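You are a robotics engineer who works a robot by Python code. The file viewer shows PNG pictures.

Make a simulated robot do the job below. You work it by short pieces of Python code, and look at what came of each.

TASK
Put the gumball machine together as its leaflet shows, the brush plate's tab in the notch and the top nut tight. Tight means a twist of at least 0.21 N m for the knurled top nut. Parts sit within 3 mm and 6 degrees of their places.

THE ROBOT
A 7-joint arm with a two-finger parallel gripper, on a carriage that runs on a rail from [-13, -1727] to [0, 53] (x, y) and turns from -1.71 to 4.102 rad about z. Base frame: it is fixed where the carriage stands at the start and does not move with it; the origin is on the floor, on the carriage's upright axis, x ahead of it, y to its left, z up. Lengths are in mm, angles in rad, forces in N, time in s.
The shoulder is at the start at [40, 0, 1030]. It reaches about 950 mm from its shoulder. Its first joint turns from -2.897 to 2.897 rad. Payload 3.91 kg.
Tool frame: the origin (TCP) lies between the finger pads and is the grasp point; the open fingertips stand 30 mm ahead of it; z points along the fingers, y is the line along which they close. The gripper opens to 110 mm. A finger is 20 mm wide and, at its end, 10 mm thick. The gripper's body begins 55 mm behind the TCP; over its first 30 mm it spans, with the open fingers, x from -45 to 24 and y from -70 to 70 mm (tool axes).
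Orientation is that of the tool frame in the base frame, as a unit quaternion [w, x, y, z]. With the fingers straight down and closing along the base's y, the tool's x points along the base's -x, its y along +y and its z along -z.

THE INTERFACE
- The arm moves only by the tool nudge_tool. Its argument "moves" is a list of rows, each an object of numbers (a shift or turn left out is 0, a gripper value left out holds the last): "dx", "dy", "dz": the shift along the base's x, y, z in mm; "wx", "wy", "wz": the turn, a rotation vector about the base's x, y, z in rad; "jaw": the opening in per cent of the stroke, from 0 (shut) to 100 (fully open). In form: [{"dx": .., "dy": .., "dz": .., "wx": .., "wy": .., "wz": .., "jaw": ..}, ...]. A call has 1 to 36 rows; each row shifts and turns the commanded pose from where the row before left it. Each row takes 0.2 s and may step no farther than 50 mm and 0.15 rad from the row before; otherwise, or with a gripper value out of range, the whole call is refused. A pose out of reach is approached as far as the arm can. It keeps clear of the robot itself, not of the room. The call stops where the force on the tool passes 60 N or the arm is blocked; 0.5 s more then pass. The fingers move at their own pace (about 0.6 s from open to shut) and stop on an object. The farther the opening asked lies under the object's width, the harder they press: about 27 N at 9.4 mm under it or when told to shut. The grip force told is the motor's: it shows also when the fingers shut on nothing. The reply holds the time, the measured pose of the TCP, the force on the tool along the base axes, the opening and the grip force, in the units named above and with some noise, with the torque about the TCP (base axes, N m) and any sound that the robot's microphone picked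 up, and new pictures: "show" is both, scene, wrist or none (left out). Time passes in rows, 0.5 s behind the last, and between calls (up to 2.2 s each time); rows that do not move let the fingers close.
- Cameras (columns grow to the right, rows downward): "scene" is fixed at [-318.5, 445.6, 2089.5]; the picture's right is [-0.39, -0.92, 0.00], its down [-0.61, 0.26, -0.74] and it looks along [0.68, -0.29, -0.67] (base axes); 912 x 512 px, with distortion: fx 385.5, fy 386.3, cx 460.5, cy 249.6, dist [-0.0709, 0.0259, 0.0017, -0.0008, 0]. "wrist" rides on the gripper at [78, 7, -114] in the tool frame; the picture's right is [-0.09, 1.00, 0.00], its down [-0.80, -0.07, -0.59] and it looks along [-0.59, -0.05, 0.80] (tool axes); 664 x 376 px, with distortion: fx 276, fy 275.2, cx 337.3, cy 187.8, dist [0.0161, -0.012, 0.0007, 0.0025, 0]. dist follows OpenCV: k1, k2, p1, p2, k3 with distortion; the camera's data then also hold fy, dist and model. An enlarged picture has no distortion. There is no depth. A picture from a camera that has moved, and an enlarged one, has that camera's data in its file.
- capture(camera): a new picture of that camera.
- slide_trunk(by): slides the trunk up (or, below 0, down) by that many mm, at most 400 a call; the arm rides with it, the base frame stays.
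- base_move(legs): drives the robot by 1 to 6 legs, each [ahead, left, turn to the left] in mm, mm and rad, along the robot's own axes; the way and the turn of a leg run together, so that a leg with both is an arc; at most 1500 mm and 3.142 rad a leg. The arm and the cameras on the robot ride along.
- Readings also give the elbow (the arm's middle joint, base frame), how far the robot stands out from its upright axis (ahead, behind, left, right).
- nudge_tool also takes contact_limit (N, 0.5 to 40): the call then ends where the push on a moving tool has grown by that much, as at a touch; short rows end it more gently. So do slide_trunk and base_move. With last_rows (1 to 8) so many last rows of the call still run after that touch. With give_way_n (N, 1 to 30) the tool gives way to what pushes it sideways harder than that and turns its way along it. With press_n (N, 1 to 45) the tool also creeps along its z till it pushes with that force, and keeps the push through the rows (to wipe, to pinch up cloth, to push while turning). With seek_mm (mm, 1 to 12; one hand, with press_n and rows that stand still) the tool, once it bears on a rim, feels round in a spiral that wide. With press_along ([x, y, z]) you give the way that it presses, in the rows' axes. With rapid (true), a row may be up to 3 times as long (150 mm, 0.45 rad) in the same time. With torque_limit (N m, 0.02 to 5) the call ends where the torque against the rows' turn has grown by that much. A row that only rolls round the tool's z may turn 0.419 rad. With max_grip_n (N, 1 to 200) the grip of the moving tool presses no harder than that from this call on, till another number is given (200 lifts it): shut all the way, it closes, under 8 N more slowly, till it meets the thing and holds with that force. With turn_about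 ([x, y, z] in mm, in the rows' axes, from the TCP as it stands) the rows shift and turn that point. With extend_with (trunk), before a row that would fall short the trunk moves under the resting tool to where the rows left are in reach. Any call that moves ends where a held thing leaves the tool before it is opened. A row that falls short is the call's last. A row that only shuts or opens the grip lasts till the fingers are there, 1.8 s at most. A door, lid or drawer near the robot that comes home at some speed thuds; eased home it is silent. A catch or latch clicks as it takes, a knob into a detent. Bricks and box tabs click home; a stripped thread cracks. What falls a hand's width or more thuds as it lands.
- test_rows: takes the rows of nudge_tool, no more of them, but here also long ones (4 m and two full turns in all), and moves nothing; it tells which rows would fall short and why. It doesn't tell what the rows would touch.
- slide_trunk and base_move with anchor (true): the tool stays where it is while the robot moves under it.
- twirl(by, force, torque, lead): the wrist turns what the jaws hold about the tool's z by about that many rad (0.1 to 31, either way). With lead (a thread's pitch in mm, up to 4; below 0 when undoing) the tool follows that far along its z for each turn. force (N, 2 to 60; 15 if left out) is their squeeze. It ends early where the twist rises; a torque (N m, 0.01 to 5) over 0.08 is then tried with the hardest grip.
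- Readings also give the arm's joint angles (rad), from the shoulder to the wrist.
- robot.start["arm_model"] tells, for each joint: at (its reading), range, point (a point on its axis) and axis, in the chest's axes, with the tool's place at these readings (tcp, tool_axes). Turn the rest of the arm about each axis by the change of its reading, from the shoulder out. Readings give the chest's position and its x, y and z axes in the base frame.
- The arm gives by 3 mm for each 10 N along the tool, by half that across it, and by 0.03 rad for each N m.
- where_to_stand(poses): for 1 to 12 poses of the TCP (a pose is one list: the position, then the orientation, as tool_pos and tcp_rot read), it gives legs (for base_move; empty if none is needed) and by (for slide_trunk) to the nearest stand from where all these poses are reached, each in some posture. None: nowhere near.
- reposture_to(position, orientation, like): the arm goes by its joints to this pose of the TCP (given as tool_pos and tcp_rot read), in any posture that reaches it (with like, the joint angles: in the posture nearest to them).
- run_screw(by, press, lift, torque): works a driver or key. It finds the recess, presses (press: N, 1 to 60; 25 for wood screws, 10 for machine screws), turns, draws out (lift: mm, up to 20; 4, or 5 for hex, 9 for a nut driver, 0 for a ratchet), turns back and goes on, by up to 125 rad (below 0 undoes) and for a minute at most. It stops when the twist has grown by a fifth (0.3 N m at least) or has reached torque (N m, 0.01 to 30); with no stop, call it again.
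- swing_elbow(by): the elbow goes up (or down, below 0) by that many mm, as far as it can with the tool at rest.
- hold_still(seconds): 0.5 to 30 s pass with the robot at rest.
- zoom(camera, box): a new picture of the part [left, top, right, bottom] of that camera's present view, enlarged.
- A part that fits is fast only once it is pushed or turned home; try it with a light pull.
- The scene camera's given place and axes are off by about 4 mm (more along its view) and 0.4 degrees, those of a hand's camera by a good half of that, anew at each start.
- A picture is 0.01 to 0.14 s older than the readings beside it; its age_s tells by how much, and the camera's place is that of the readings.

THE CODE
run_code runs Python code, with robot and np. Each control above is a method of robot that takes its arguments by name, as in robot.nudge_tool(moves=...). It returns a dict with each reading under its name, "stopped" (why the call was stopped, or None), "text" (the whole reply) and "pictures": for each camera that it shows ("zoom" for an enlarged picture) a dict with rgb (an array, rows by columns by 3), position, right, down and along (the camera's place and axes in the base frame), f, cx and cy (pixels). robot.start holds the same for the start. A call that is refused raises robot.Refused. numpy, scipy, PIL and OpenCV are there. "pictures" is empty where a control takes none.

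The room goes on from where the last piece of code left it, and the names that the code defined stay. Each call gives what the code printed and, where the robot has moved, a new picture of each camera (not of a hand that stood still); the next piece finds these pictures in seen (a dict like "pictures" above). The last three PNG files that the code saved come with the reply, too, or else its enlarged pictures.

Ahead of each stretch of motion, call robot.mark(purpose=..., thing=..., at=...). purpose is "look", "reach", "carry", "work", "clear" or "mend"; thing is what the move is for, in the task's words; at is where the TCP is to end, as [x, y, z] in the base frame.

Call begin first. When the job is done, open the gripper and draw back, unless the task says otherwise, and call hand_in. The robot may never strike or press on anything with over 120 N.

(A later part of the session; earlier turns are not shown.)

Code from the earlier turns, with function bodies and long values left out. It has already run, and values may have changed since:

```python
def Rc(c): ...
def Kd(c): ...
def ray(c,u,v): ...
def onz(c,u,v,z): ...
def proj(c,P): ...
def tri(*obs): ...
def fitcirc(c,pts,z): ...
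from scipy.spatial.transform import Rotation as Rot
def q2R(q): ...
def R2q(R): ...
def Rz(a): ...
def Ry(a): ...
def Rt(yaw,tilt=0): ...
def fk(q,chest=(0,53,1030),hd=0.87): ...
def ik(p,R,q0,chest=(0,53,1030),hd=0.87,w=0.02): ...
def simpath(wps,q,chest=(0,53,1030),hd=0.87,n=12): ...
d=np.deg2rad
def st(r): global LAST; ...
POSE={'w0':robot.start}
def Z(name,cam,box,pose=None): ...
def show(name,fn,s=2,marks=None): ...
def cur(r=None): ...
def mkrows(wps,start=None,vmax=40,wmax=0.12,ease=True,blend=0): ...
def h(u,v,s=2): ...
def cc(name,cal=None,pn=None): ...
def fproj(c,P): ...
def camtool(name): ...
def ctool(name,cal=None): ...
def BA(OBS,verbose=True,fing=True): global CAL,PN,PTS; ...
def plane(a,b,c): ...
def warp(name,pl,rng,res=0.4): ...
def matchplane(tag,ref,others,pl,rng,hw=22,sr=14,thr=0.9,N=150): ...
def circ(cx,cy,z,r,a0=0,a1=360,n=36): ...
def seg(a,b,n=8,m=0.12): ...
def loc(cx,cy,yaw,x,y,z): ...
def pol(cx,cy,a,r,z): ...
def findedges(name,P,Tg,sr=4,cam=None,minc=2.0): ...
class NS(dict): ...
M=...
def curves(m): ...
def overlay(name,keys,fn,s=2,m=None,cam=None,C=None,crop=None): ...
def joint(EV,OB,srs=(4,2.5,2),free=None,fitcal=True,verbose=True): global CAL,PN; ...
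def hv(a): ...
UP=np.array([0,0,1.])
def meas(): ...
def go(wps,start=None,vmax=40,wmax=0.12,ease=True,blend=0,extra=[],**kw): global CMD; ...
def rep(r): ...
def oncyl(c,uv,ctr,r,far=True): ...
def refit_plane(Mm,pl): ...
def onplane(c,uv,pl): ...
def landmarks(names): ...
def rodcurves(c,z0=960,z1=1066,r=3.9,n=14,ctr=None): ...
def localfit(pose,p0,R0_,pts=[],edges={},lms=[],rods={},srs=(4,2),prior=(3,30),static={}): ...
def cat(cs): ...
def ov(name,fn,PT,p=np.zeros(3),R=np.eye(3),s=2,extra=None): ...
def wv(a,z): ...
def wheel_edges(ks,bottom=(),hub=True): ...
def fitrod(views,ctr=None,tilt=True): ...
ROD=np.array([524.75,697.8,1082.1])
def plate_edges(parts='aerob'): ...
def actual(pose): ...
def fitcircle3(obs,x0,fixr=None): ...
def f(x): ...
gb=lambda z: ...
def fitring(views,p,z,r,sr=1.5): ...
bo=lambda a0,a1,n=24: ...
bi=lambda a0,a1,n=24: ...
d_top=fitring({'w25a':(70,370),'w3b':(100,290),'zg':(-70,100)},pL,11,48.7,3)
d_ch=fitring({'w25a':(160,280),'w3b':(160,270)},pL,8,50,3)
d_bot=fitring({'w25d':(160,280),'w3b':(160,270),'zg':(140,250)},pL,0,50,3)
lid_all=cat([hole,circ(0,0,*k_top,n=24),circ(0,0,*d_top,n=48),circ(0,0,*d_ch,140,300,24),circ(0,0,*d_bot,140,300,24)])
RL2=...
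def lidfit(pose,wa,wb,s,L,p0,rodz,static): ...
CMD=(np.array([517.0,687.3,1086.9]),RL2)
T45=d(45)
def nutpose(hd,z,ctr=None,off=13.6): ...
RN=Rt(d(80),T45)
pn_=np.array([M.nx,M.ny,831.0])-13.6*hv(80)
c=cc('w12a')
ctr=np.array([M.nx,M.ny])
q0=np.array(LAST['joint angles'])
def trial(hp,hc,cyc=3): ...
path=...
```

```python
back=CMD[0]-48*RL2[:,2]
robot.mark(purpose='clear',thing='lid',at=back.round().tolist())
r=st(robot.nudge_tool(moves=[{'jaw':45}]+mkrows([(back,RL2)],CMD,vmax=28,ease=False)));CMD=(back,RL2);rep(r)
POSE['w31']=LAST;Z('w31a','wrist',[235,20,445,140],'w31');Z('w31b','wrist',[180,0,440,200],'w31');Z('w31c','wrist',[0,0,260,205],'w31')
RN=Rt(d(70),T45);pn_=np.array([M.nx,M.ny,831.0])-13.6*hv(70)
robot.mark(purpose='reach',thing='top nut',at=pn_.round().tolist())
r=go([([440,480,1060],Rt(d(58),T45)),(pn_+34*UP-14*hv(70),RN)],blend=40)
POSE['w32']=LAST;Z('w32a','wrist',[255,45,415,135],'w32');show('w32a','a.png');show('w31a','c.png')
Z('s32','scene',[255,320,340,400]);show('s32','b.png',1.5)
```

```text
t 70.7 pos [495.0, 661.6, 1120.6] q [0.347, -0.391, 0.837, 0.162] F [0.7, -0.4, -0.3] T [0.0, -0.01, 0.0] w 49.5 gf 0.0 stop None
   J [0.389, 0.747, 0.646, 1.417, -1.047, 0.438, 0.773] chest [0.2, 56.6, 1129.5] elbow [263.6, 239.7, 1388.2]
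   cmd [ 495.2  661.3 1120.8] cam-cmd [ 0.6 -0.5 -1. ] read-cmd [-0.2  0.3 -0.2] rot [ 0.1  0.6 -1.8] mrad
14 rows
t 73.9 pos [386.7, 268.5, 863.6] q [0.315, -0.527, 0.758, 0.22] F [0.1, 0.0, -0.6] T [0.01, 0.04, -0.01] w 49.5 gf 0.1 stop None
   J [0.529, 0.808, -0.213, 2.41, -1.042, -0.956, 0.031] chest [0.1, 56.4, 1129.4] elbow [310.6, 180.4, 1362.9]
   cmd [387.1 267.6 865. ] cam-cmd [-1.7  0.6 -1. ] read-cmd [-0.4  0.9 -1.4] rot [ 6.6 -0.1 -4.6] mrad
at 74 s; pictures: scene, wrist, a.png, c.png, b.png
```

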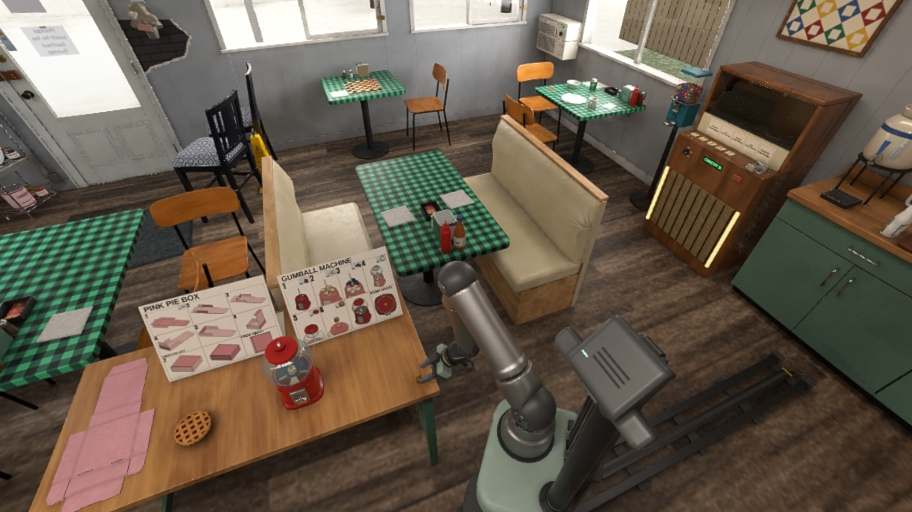

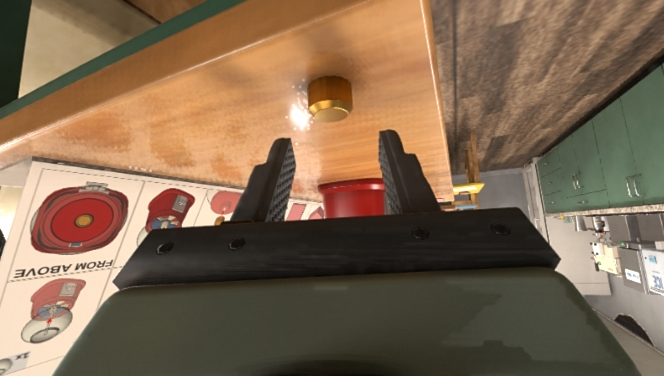

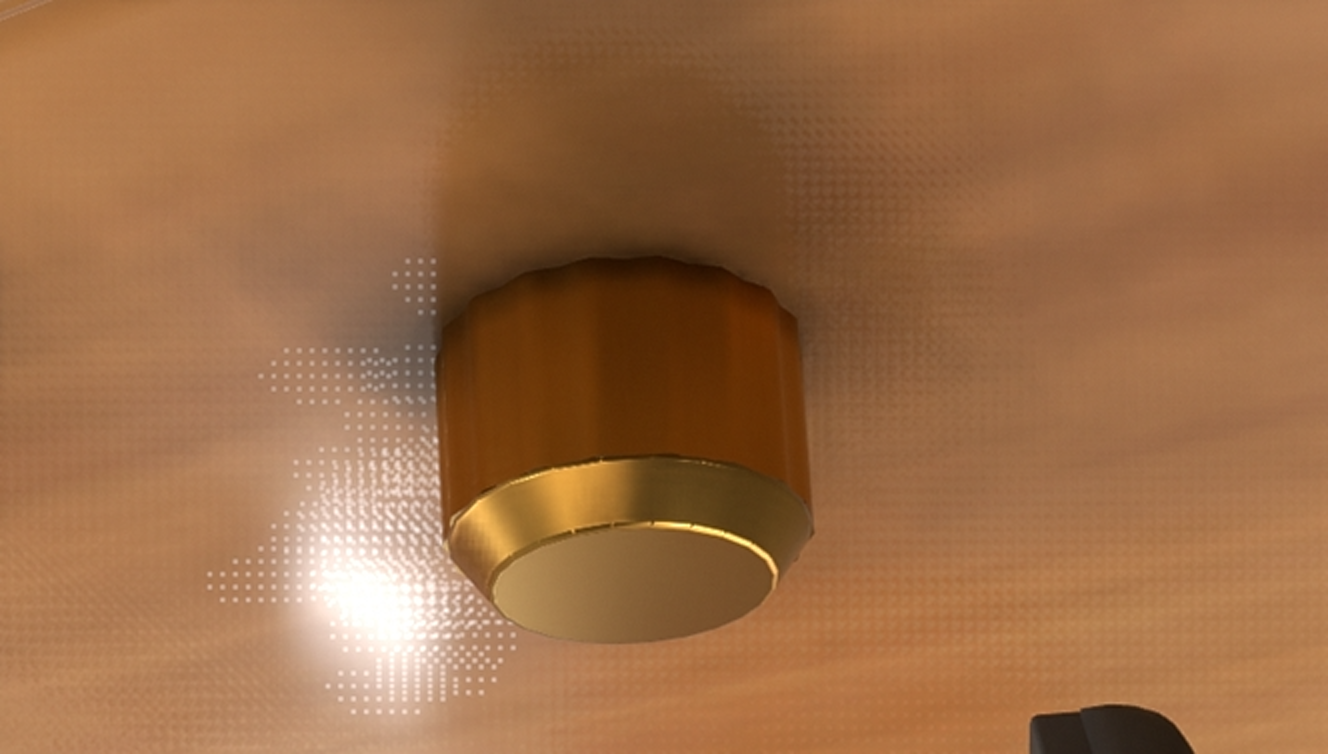

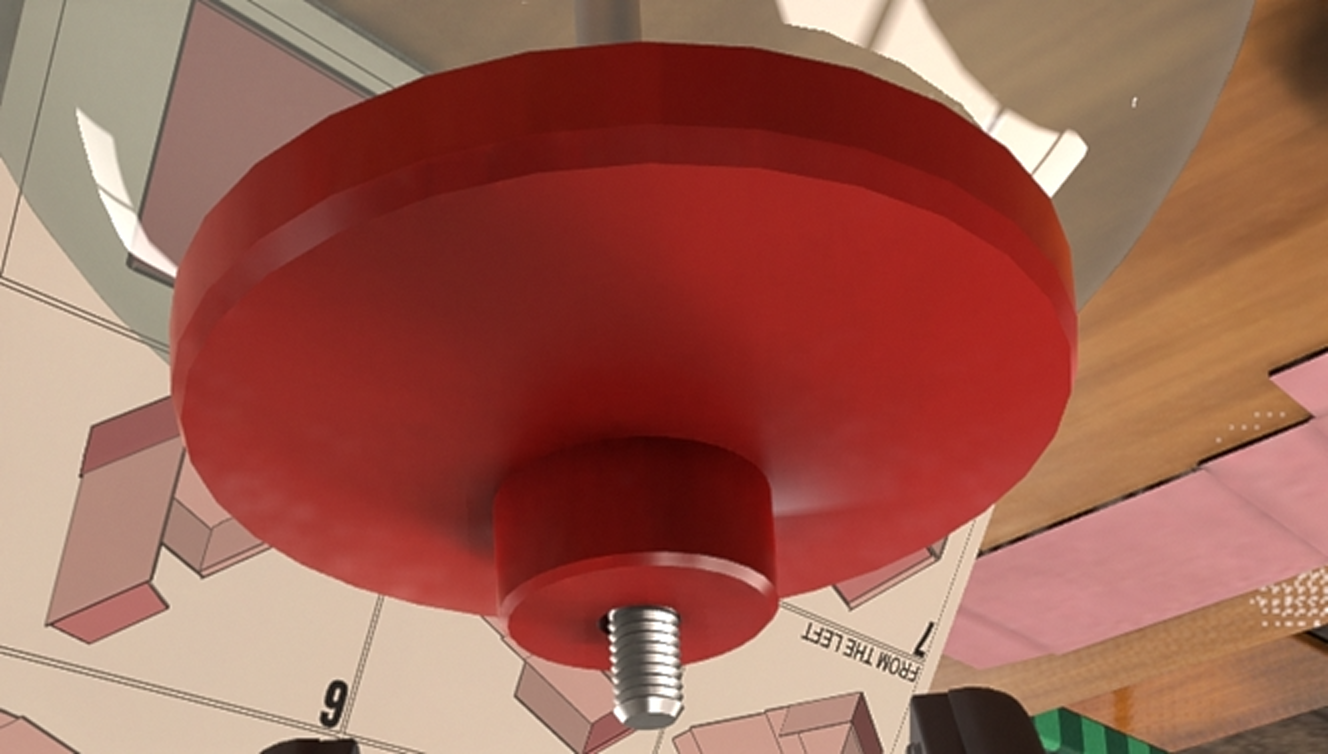

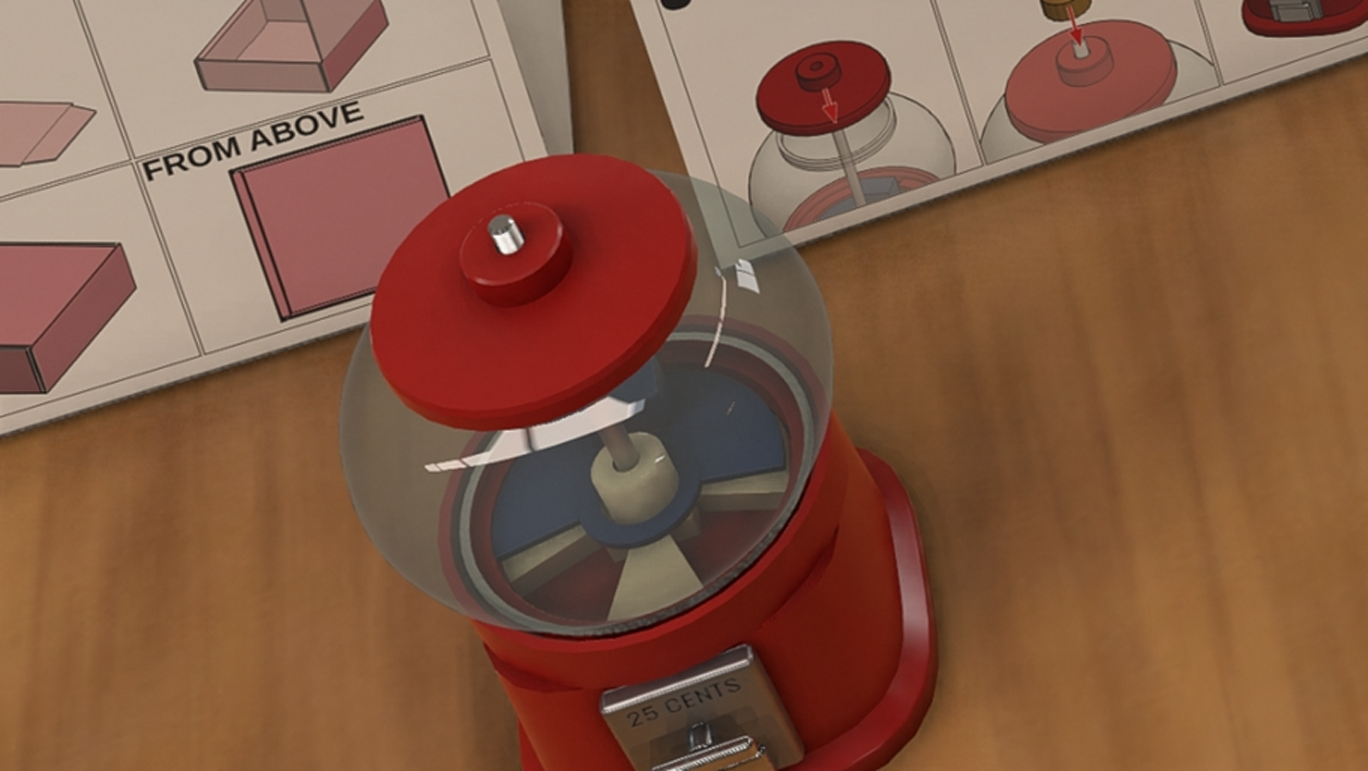

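```python
L31=landmarks(['w31b','w31c'])+[('w31a',ROD,h(649,714.5))]*3
_=localfit('w31',ROD,np.eye(3),[],{},L31,srs=(2,))
ed={'w31a':cat([circ(0,0,*d_top,110,350,30),circ(0,0,*d_ch,160,300,16),circ(0,0,*d_bot,160,300,20)]),'s32':cat([circ(0,0,*d_top,-70,100,24),circ(0,0,*d_bot,140,260,24)])}
pL4,RL4_=localfit('w31',np.array([525.1,697.4,1038.3]),np.eye(3),[],ed,L31,srs=(4,2,1.5),prior=(2,10));print('lid-rod',pL4-ROD)
Z('w32b','wrist',[0,150,330,376],'w32');Z('s32n','scene',[385,345,461,400]);Z('w32c','wrist',[290,165,410,225],'w32')
L32=landmarks(['w32b'])
_=localfit('w32',ROD,np.eye(3),[],{},L32,srs=(2,))
pts=[('w32a',[0,0,19.2],h(634,584),1),('zw',[0,0,19.2],(774,217),.7),('w1a',[0,0,19.2],h(331,148),.7)]
pN,_=localfit('w32',np.array([M.nx,M.ny,800.]),np.eye(3),pts,{},L32,srs=(),prior=(1,.1))
n_top=fitring({'w32a':(0,140)},pN,19.2,10.9,2);n_ch=fitring({'w32a':(185,315)},pN,15,13.9,3);n_bot=fitring({'w32a':(185,315)},pN,0,13.9,3)
nut_all=cat([circ(0,0,19.2,10.9,n=24),circ(0,0,15,13.9,n=24),circ(0,0,0,13.9,n=24)])
ov('w32a','a.png',nut_all,pN);ov('s32n','b.png',nut_all,pN,s=1.5)
pa,Ra=actual('w32');print(pa,pa-CMD[0],Rot.from_matrix(Ra@RN.T).as_rotvec()*1000)
```

```text
w31b 45
w31c 36
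w31b 7
w31c 30
PN [-0.8  1.1  2.4 -0.1 -0.3  0.5] body [524.75, 697.8, 1082.1] sd [3.0, 3.0, 3.0] rotvec deg [0.0, 0.0, 0.0] med res [0.08]
PN [-0.9  1.   2.3 -0.1 -0.6  0.7] body [525.37, 697.83, 1038.57] sd [0.13, 0.09, 0.15] rotvec deg [-0.07, 0.11, 0.0] med res [0.08, 0.35, 0.16]
lid-rod [  0.6   0.  -43.5]
w32b 2
w32b 13
PN [ 0.1  0.5  0.3 -0.3 -0.4  0.5] body [524.75, 697.8, 1082.1] sd [3.0, 3.0, 3.0] rotvec deg [0.0, 0.0, 0.0] med res [0.09]
PN [ 0.6  0.6  0.5 -0.3 -0.1  0.7] body [397.02, 293.16, 799.73] sd [0.29, 0.2, 0.43] rotvec deg [0.0, 0.0, 0.0] med res [0.39, 0.05]
[19.74, 10.39] 0.17301710393584024
[16.23, 14.76] 0.3615677464186589
[0.66, 14.09] 0.532482223186591
[385.9 268.8 864.4] [-1.1  1.3 -0.6] [ 6.3 -0.2 -3.9]
at 74 s; pictures: a.png, b.png
```

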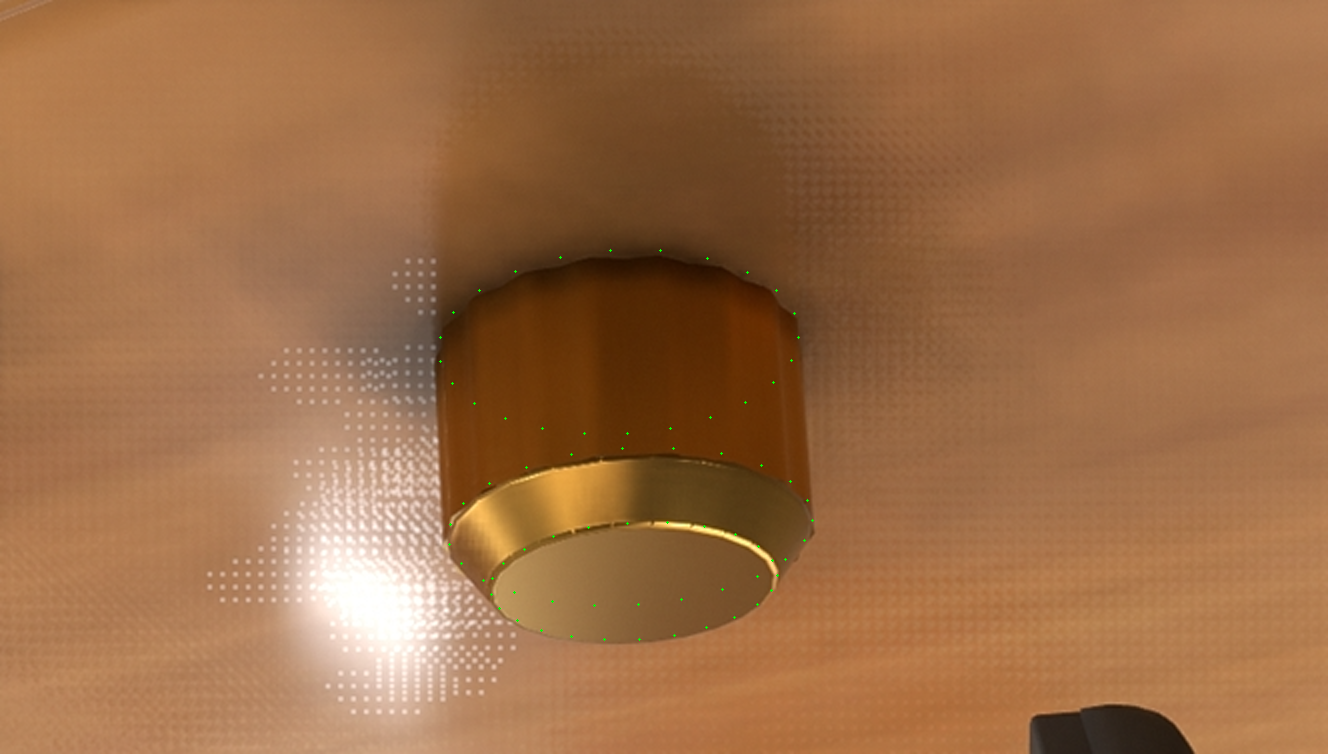

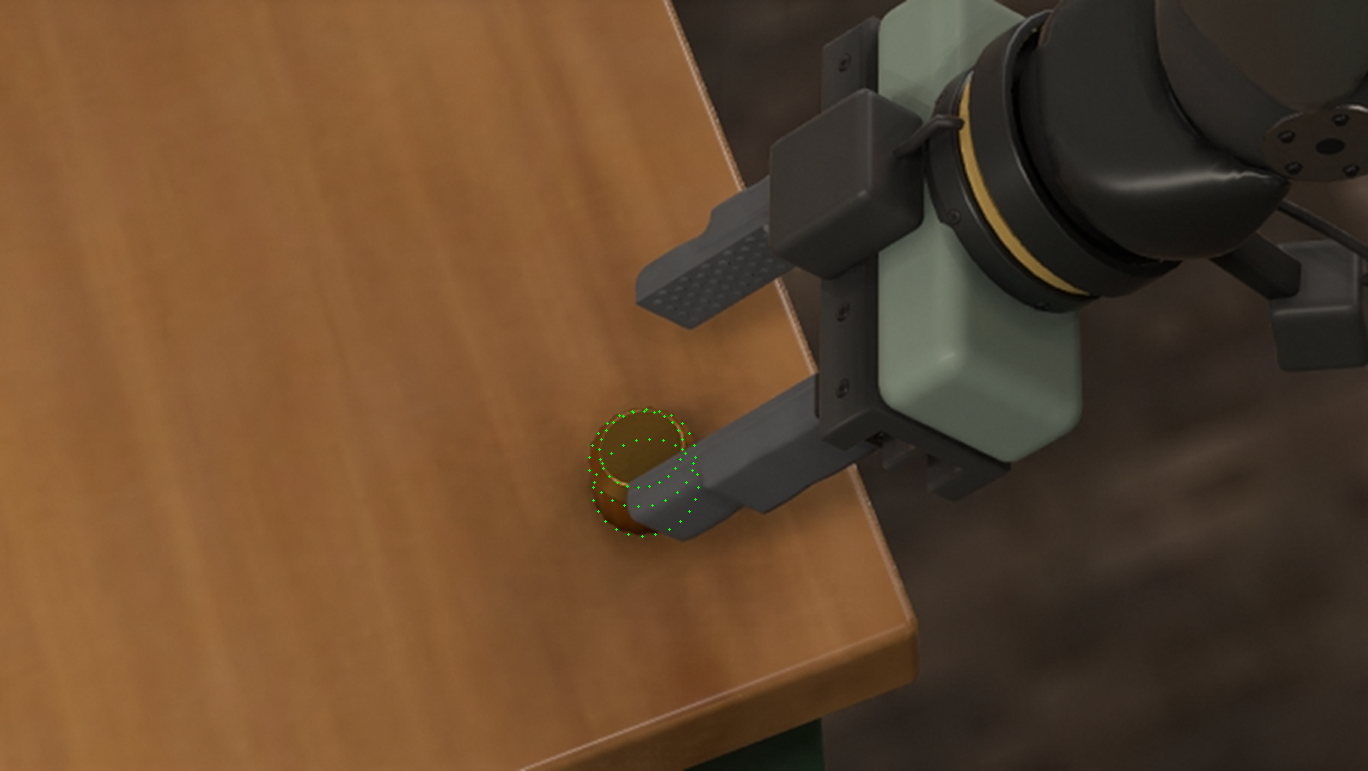

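```python
CMD=(CMD[0]+[-0.5,0.6,-0.4],Rot.from_rotvec([0.003,0,-0.002]).as_matrix()@RN)
pn_=np.array([397.0,293.2,831.5])-13.8*hv(70)
robot.mark(purpose='reach',thing='top nut',at=pn_.round().tolist())
r=go([(pn_,RN,44)],vmax=13)
POSE['w33']=LAST;Z('w33a','wrist',[255,90,415,180],'w33');Z('w33b','wrist',[0,160,330,376],'w33');Z('s33n','scene',[385,345,461,400])
L33=landmarks(['w33b'])
_=localfit('w33',ROD,np.eye(3),[],{},L33,srs=(2,))
nut_all=cat([circ(0,0,19.3,10.8,n=24),circ(0,0,15.4,14.0,n=24),circ(0,0,0.3,14.0,n=24)])
ov('w33a','a.png',nut_all,pN);ov('s33n','b.png',nut_all,pN,s=1.5)
pa,Ra=actual('w33');print(pa,pa-CMD[0],Rot.from_matrix(Ra@RN.T).as_rotvec()*1000)
```

```text
4 rows
t 75.1 pos [391.5, 278.8, 832.0] q [0.312, -0.529, 0.757, 0.221] F [-0.5, -0.3, 0.4] T [-0.05, 0.0, 0.02] w 43.6 gf 0.1 stop None
   J [0.503, 0.909, -0.202, 2.349, -0.986, -0.977, 0.005] chest [0.1, 56.3, 1129.2] elbow [328.9, 195.4, 1332.3]
   cmd [392.3 280.2 831.5] cam-cmd [-0.  -0.9  0.8] read-cmd [-0.8 -1.4  0.5] rot [0.5 3.1 0.6] mrad
w33b 0
w33b 7
PN [-0.1  0.1  0.   0.1 -0.1  0.2] body [524.75, 697.8, 1082.1] sd [3.0, 3.0, 3.0] rotvec deg [0.0, 0.0, 0.0] med res [0.05]
[392.1 279.5 832.4] [-0.2 -0.8  0.9] [0.6 3.1 0.9]
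at 75 s; pictures: scene, wrist, a.png, b.png
```

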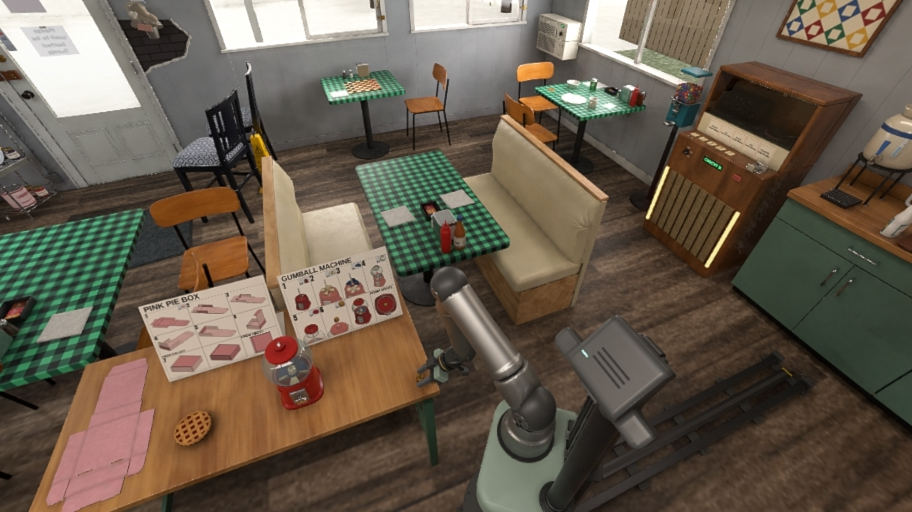

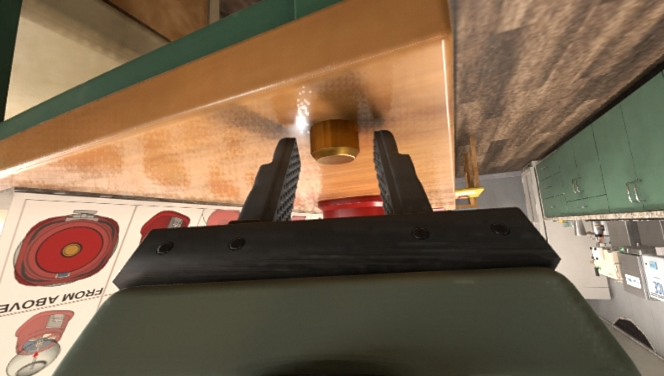

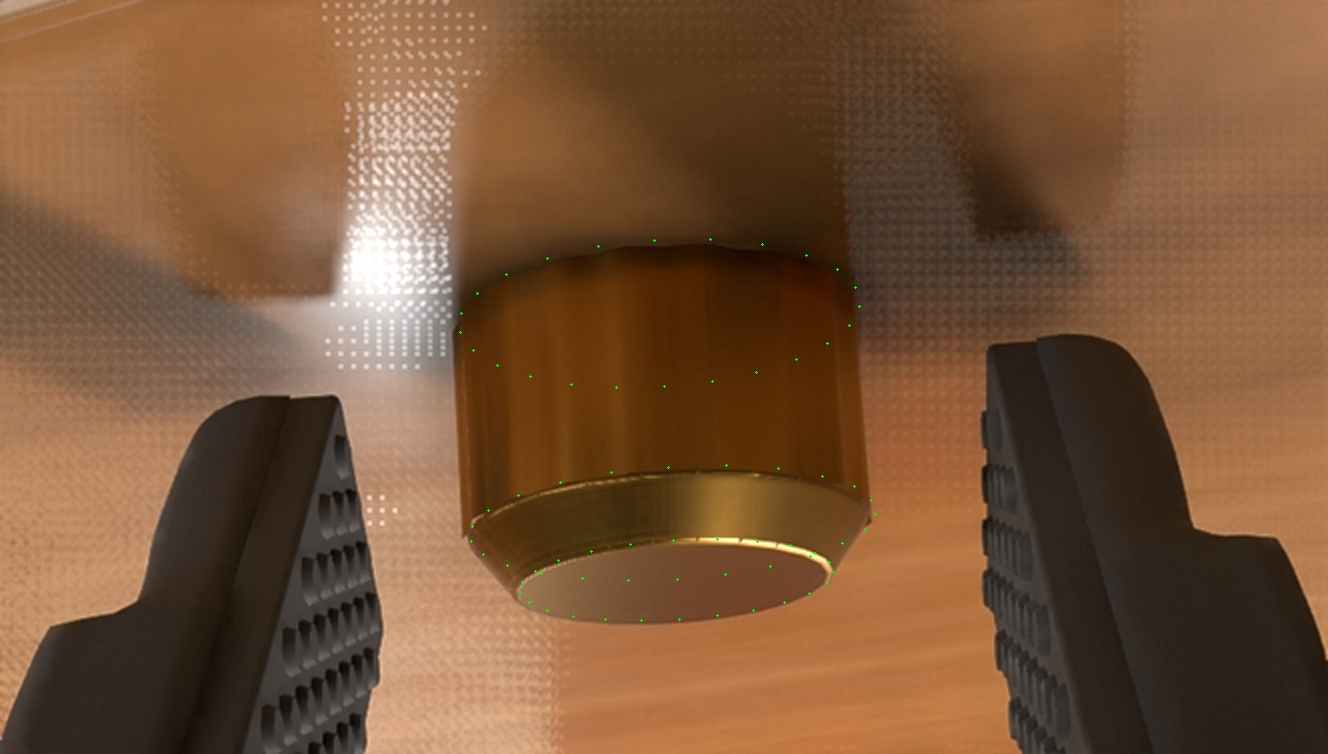

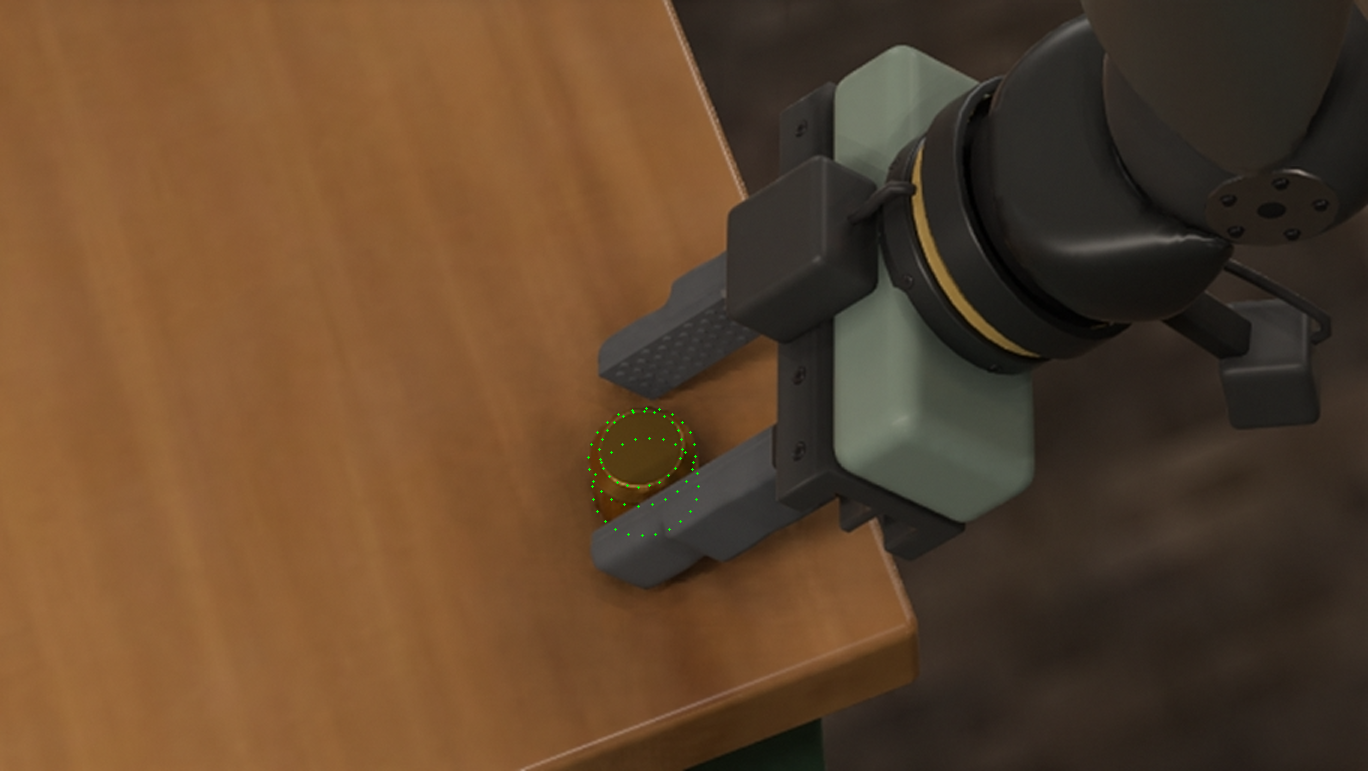

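```python
CMD=(pa,RN)
r=go([(np.r_[pn_[:2],831.6],RN,36)],extra=[{'jaw':0},{}])
Z('w34a','wrist',[255,90,415,180],'w34');show('w34a','c.png')
if 24<r['grip_width']<29.5:
    path=[(pn_+[10,30,120],RN),([470,560,1130],Rt(d(45),T45)),nutpose(55,1130,off=13.8),nutpose(100,1121,off=13.8)]
    print(robot.test_rows(moves=mkrows(path,CMD,blend=30))['text'])
    robot.mark(purpose='carry',thing='top nut',at=nutpose(100,1110)[0].round().tolist())
    r=go(path,blend=30)
    POSE['w35']=LAST;Z('w35a','wrist',[245,50,425,180],'w35');show('w35a','a.png');Z('s35','scene',[250,315,326,365]);show('s35','b.png',1.5)
```

```text
3 rows
t 76.0 pos [391.6, 279.0, 832.0] q [0.313, -0.53, 0.757, 0.221] F [-0.7, -1.7, 3.6] T [0.0, -0.02, 0.01] w 27.2 gf 26.6 stop None
   J [0.503, 0.909, -0.202, 2.349, -0.984, -0.977, 0.003] chest [-0.1, 56.2, 1129.2] elbow [328.9, 195.4, 1332.3]
   cmd [392.3 280.2 831.6] cam-cmd [-0.  -0.8  0.7] read-cmd [-0.7 -1.2  0.4] rot [0.9 2.2 0. ] mrad
   TEXT ['mean force: [-0.85, -1.25, 2.71]']
every row is in reach
23 rows
t 81.1 pos [526.1, 683.9, 1119.7] q [-0.244, 0.709, -0.593, -0.294] F [-0.2, -0.7, -1.1] T [-0.04, 0.02, 0.01] w 27.2 gf 26.6 stop None
   J [0.562, 1.279, 1.374, 0.817, -0.71, 1.019, -0.768] chest [-0.1, 58.2, 1128.7] elbow [361.7, 235.3, 1233.1]
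   cmd [ 527.1  684.2 1121. ] cam-cmd [ 1.  -0.6 -0.5] read-cmd [-1.  -0.3 -1.3] rot [-2.7  0.1  3.6] mrad
at 81 s; pictures: scene, wrist, c.png, a.png, b.png
```

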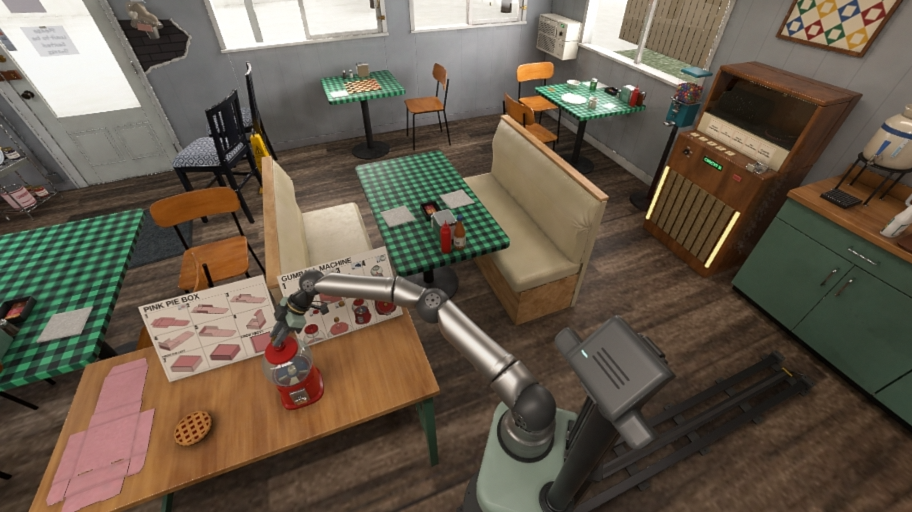

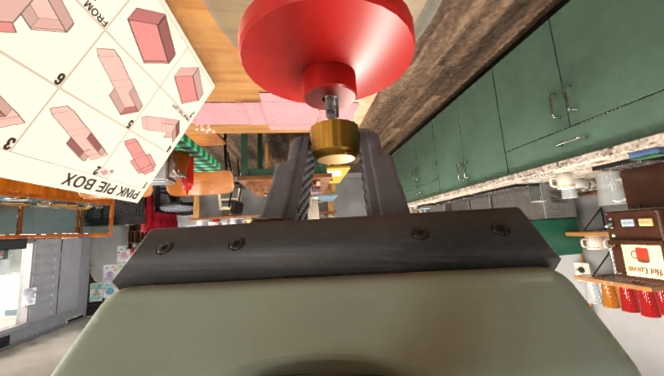

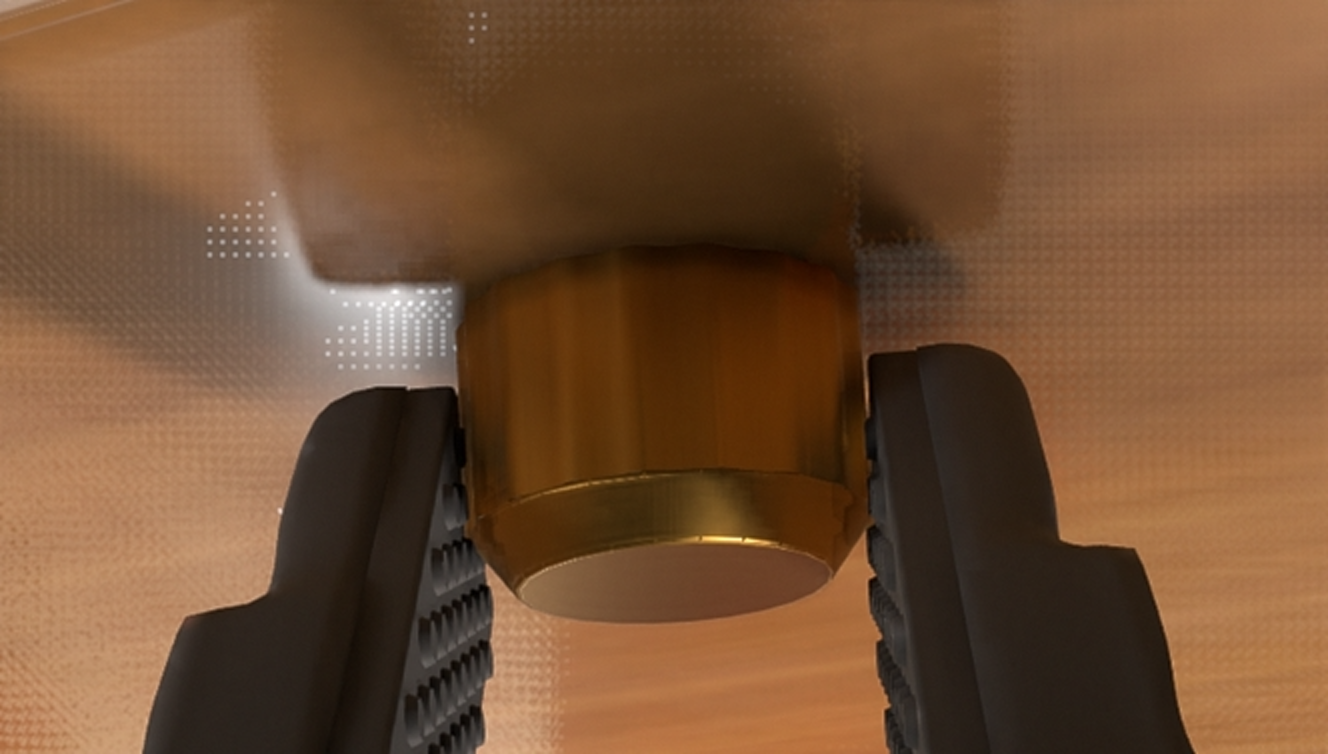

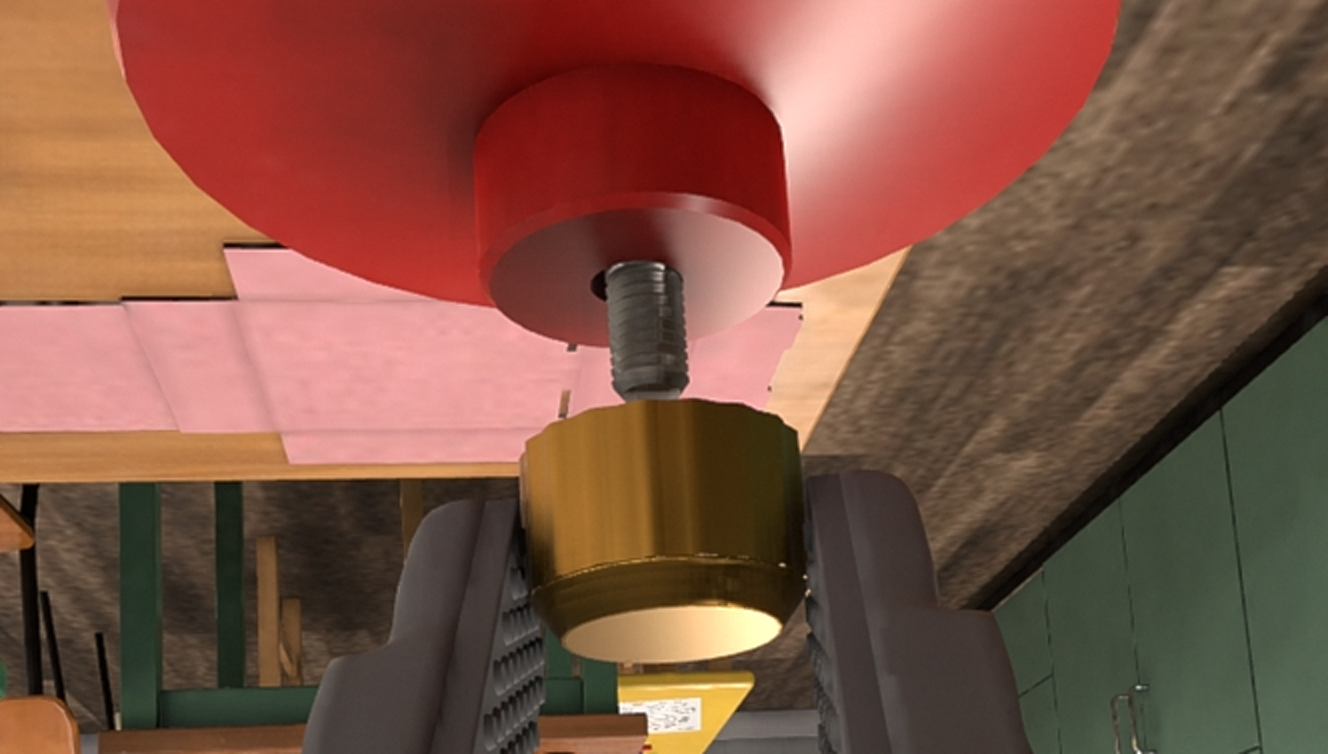

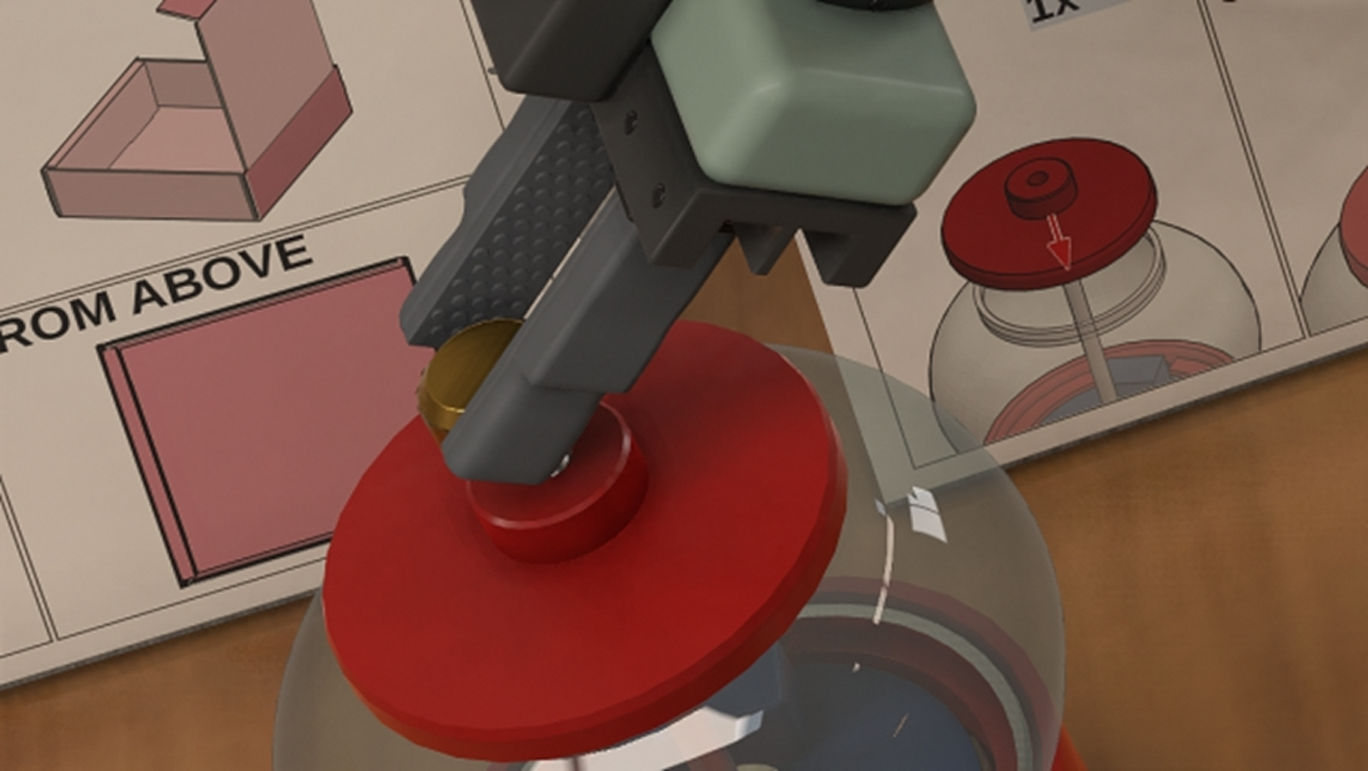

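```python
def lidstatic(hd,p=None,R=None):
    p=pL4 if p is None else p;R=RL4_ if R is None else R
    P,Tg=cat([circ(0,0,*d_top,hd+55,hd+305,36),circ(0,0,*d_ch,hd+120,hd+240,14),circ(0,0,*d_bot,hd+120,hd+240,14)]);return P@R.T+p,Tg@R.T
def nut_edges(hd): return cat([circ(0,0,19.3,10.7,hd-75,hd+75,16),circ(0,0,15.5,13.9,hd+120,hd+240,14),circ(0,0,0.3,13.9,hd+115,hd+245,16)])
Z('w35b','wrist',[0,0,230,210],'w35');Z('w35c','wrist',[225,0,440,122],'w35');Z('w35d','wrist',[280,85,400,175],'w35')
L35=landmarks(['w35b'])
st35={'w35c':cat([(lambda P,T:(P@RL4_.T+pL4,T))(*circ(0,0,*d_top,10,85,14)),(lambda P,T:(P@RL4_.T+pL4,T))(*circ(0,0,*d_top,115,190,14))])}
_=localfit('w35',ROD,np.eye(3),[],{},L35,{'w35d':(1072,1080)},srs=(4,2),static=st35)
pa,Ra=actual('w35');NUTT=RN.T@(np.array([397,293.2,800])-np.array([392.0,279.3,832.2]));print(NUTT);NUTT[1]=0
p0=pa+Ra@NUTT
pN2,RN2=localfit('w35',p0,np.eye(3),[],{'w35d':nut_edges(100),'s35':circ(0,0,19.3,10.8,-10,120,14)},L35,{'w35d':(1072,1080)},srs=(5,3,2),static=st35,prior=(2,8))
print('nut-rod',pN2-ROD);pa,Ra=actual('w35');print('tcp',pa,'nut in tool',Ra.T@(pN2-pa),'rot err',Rot.from_matrix(Ra@CMD[1].T).as_rotvec()*1000)
ov('w35d','a.png',nut_all,pN2,RN2,extra=np.vstack([rodcurves(cc('w35d'),1071,1080)[0],circ(*pL4[:2],1070.8,15.3,n=36)[0]]));ov('s35','b.png',nut_all,pN2,RN2,1.5);ov('w35c','c.png',lid_all,pL4,RL4_)
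```

```text
w35b 63
w35b 0
PN [-1.4  0.5  0.5 -0.8  2.6 -0.2] body [524.75, 697.8, 1082.1] sd [3.0, 3.0, 3.0] rotvec deg [0.0, 0.0, 0.0] med res [0.12, 0.2, 0.33]
[12.3  0.1 33.2]
PN [-1.4  0.5  0.5 -0.8  2.6 -0.3] body [522.41, 699.88, 1089.02] sd [0.13, 0.12, 0.07] rotvec deg [3.32, 1.27, 0.01] med res [0.12, 1.03, 0.46, 0.28, 0.41]
nut-rod [-2.3  2.1  6.9]
tcp [ 526.7  684.  1120.9] nut in tool [10.9  1.3 34.1] rot err [-3.5  2.7  3.3]
at 81 s; pictures: a.png, b.png, c.png
```

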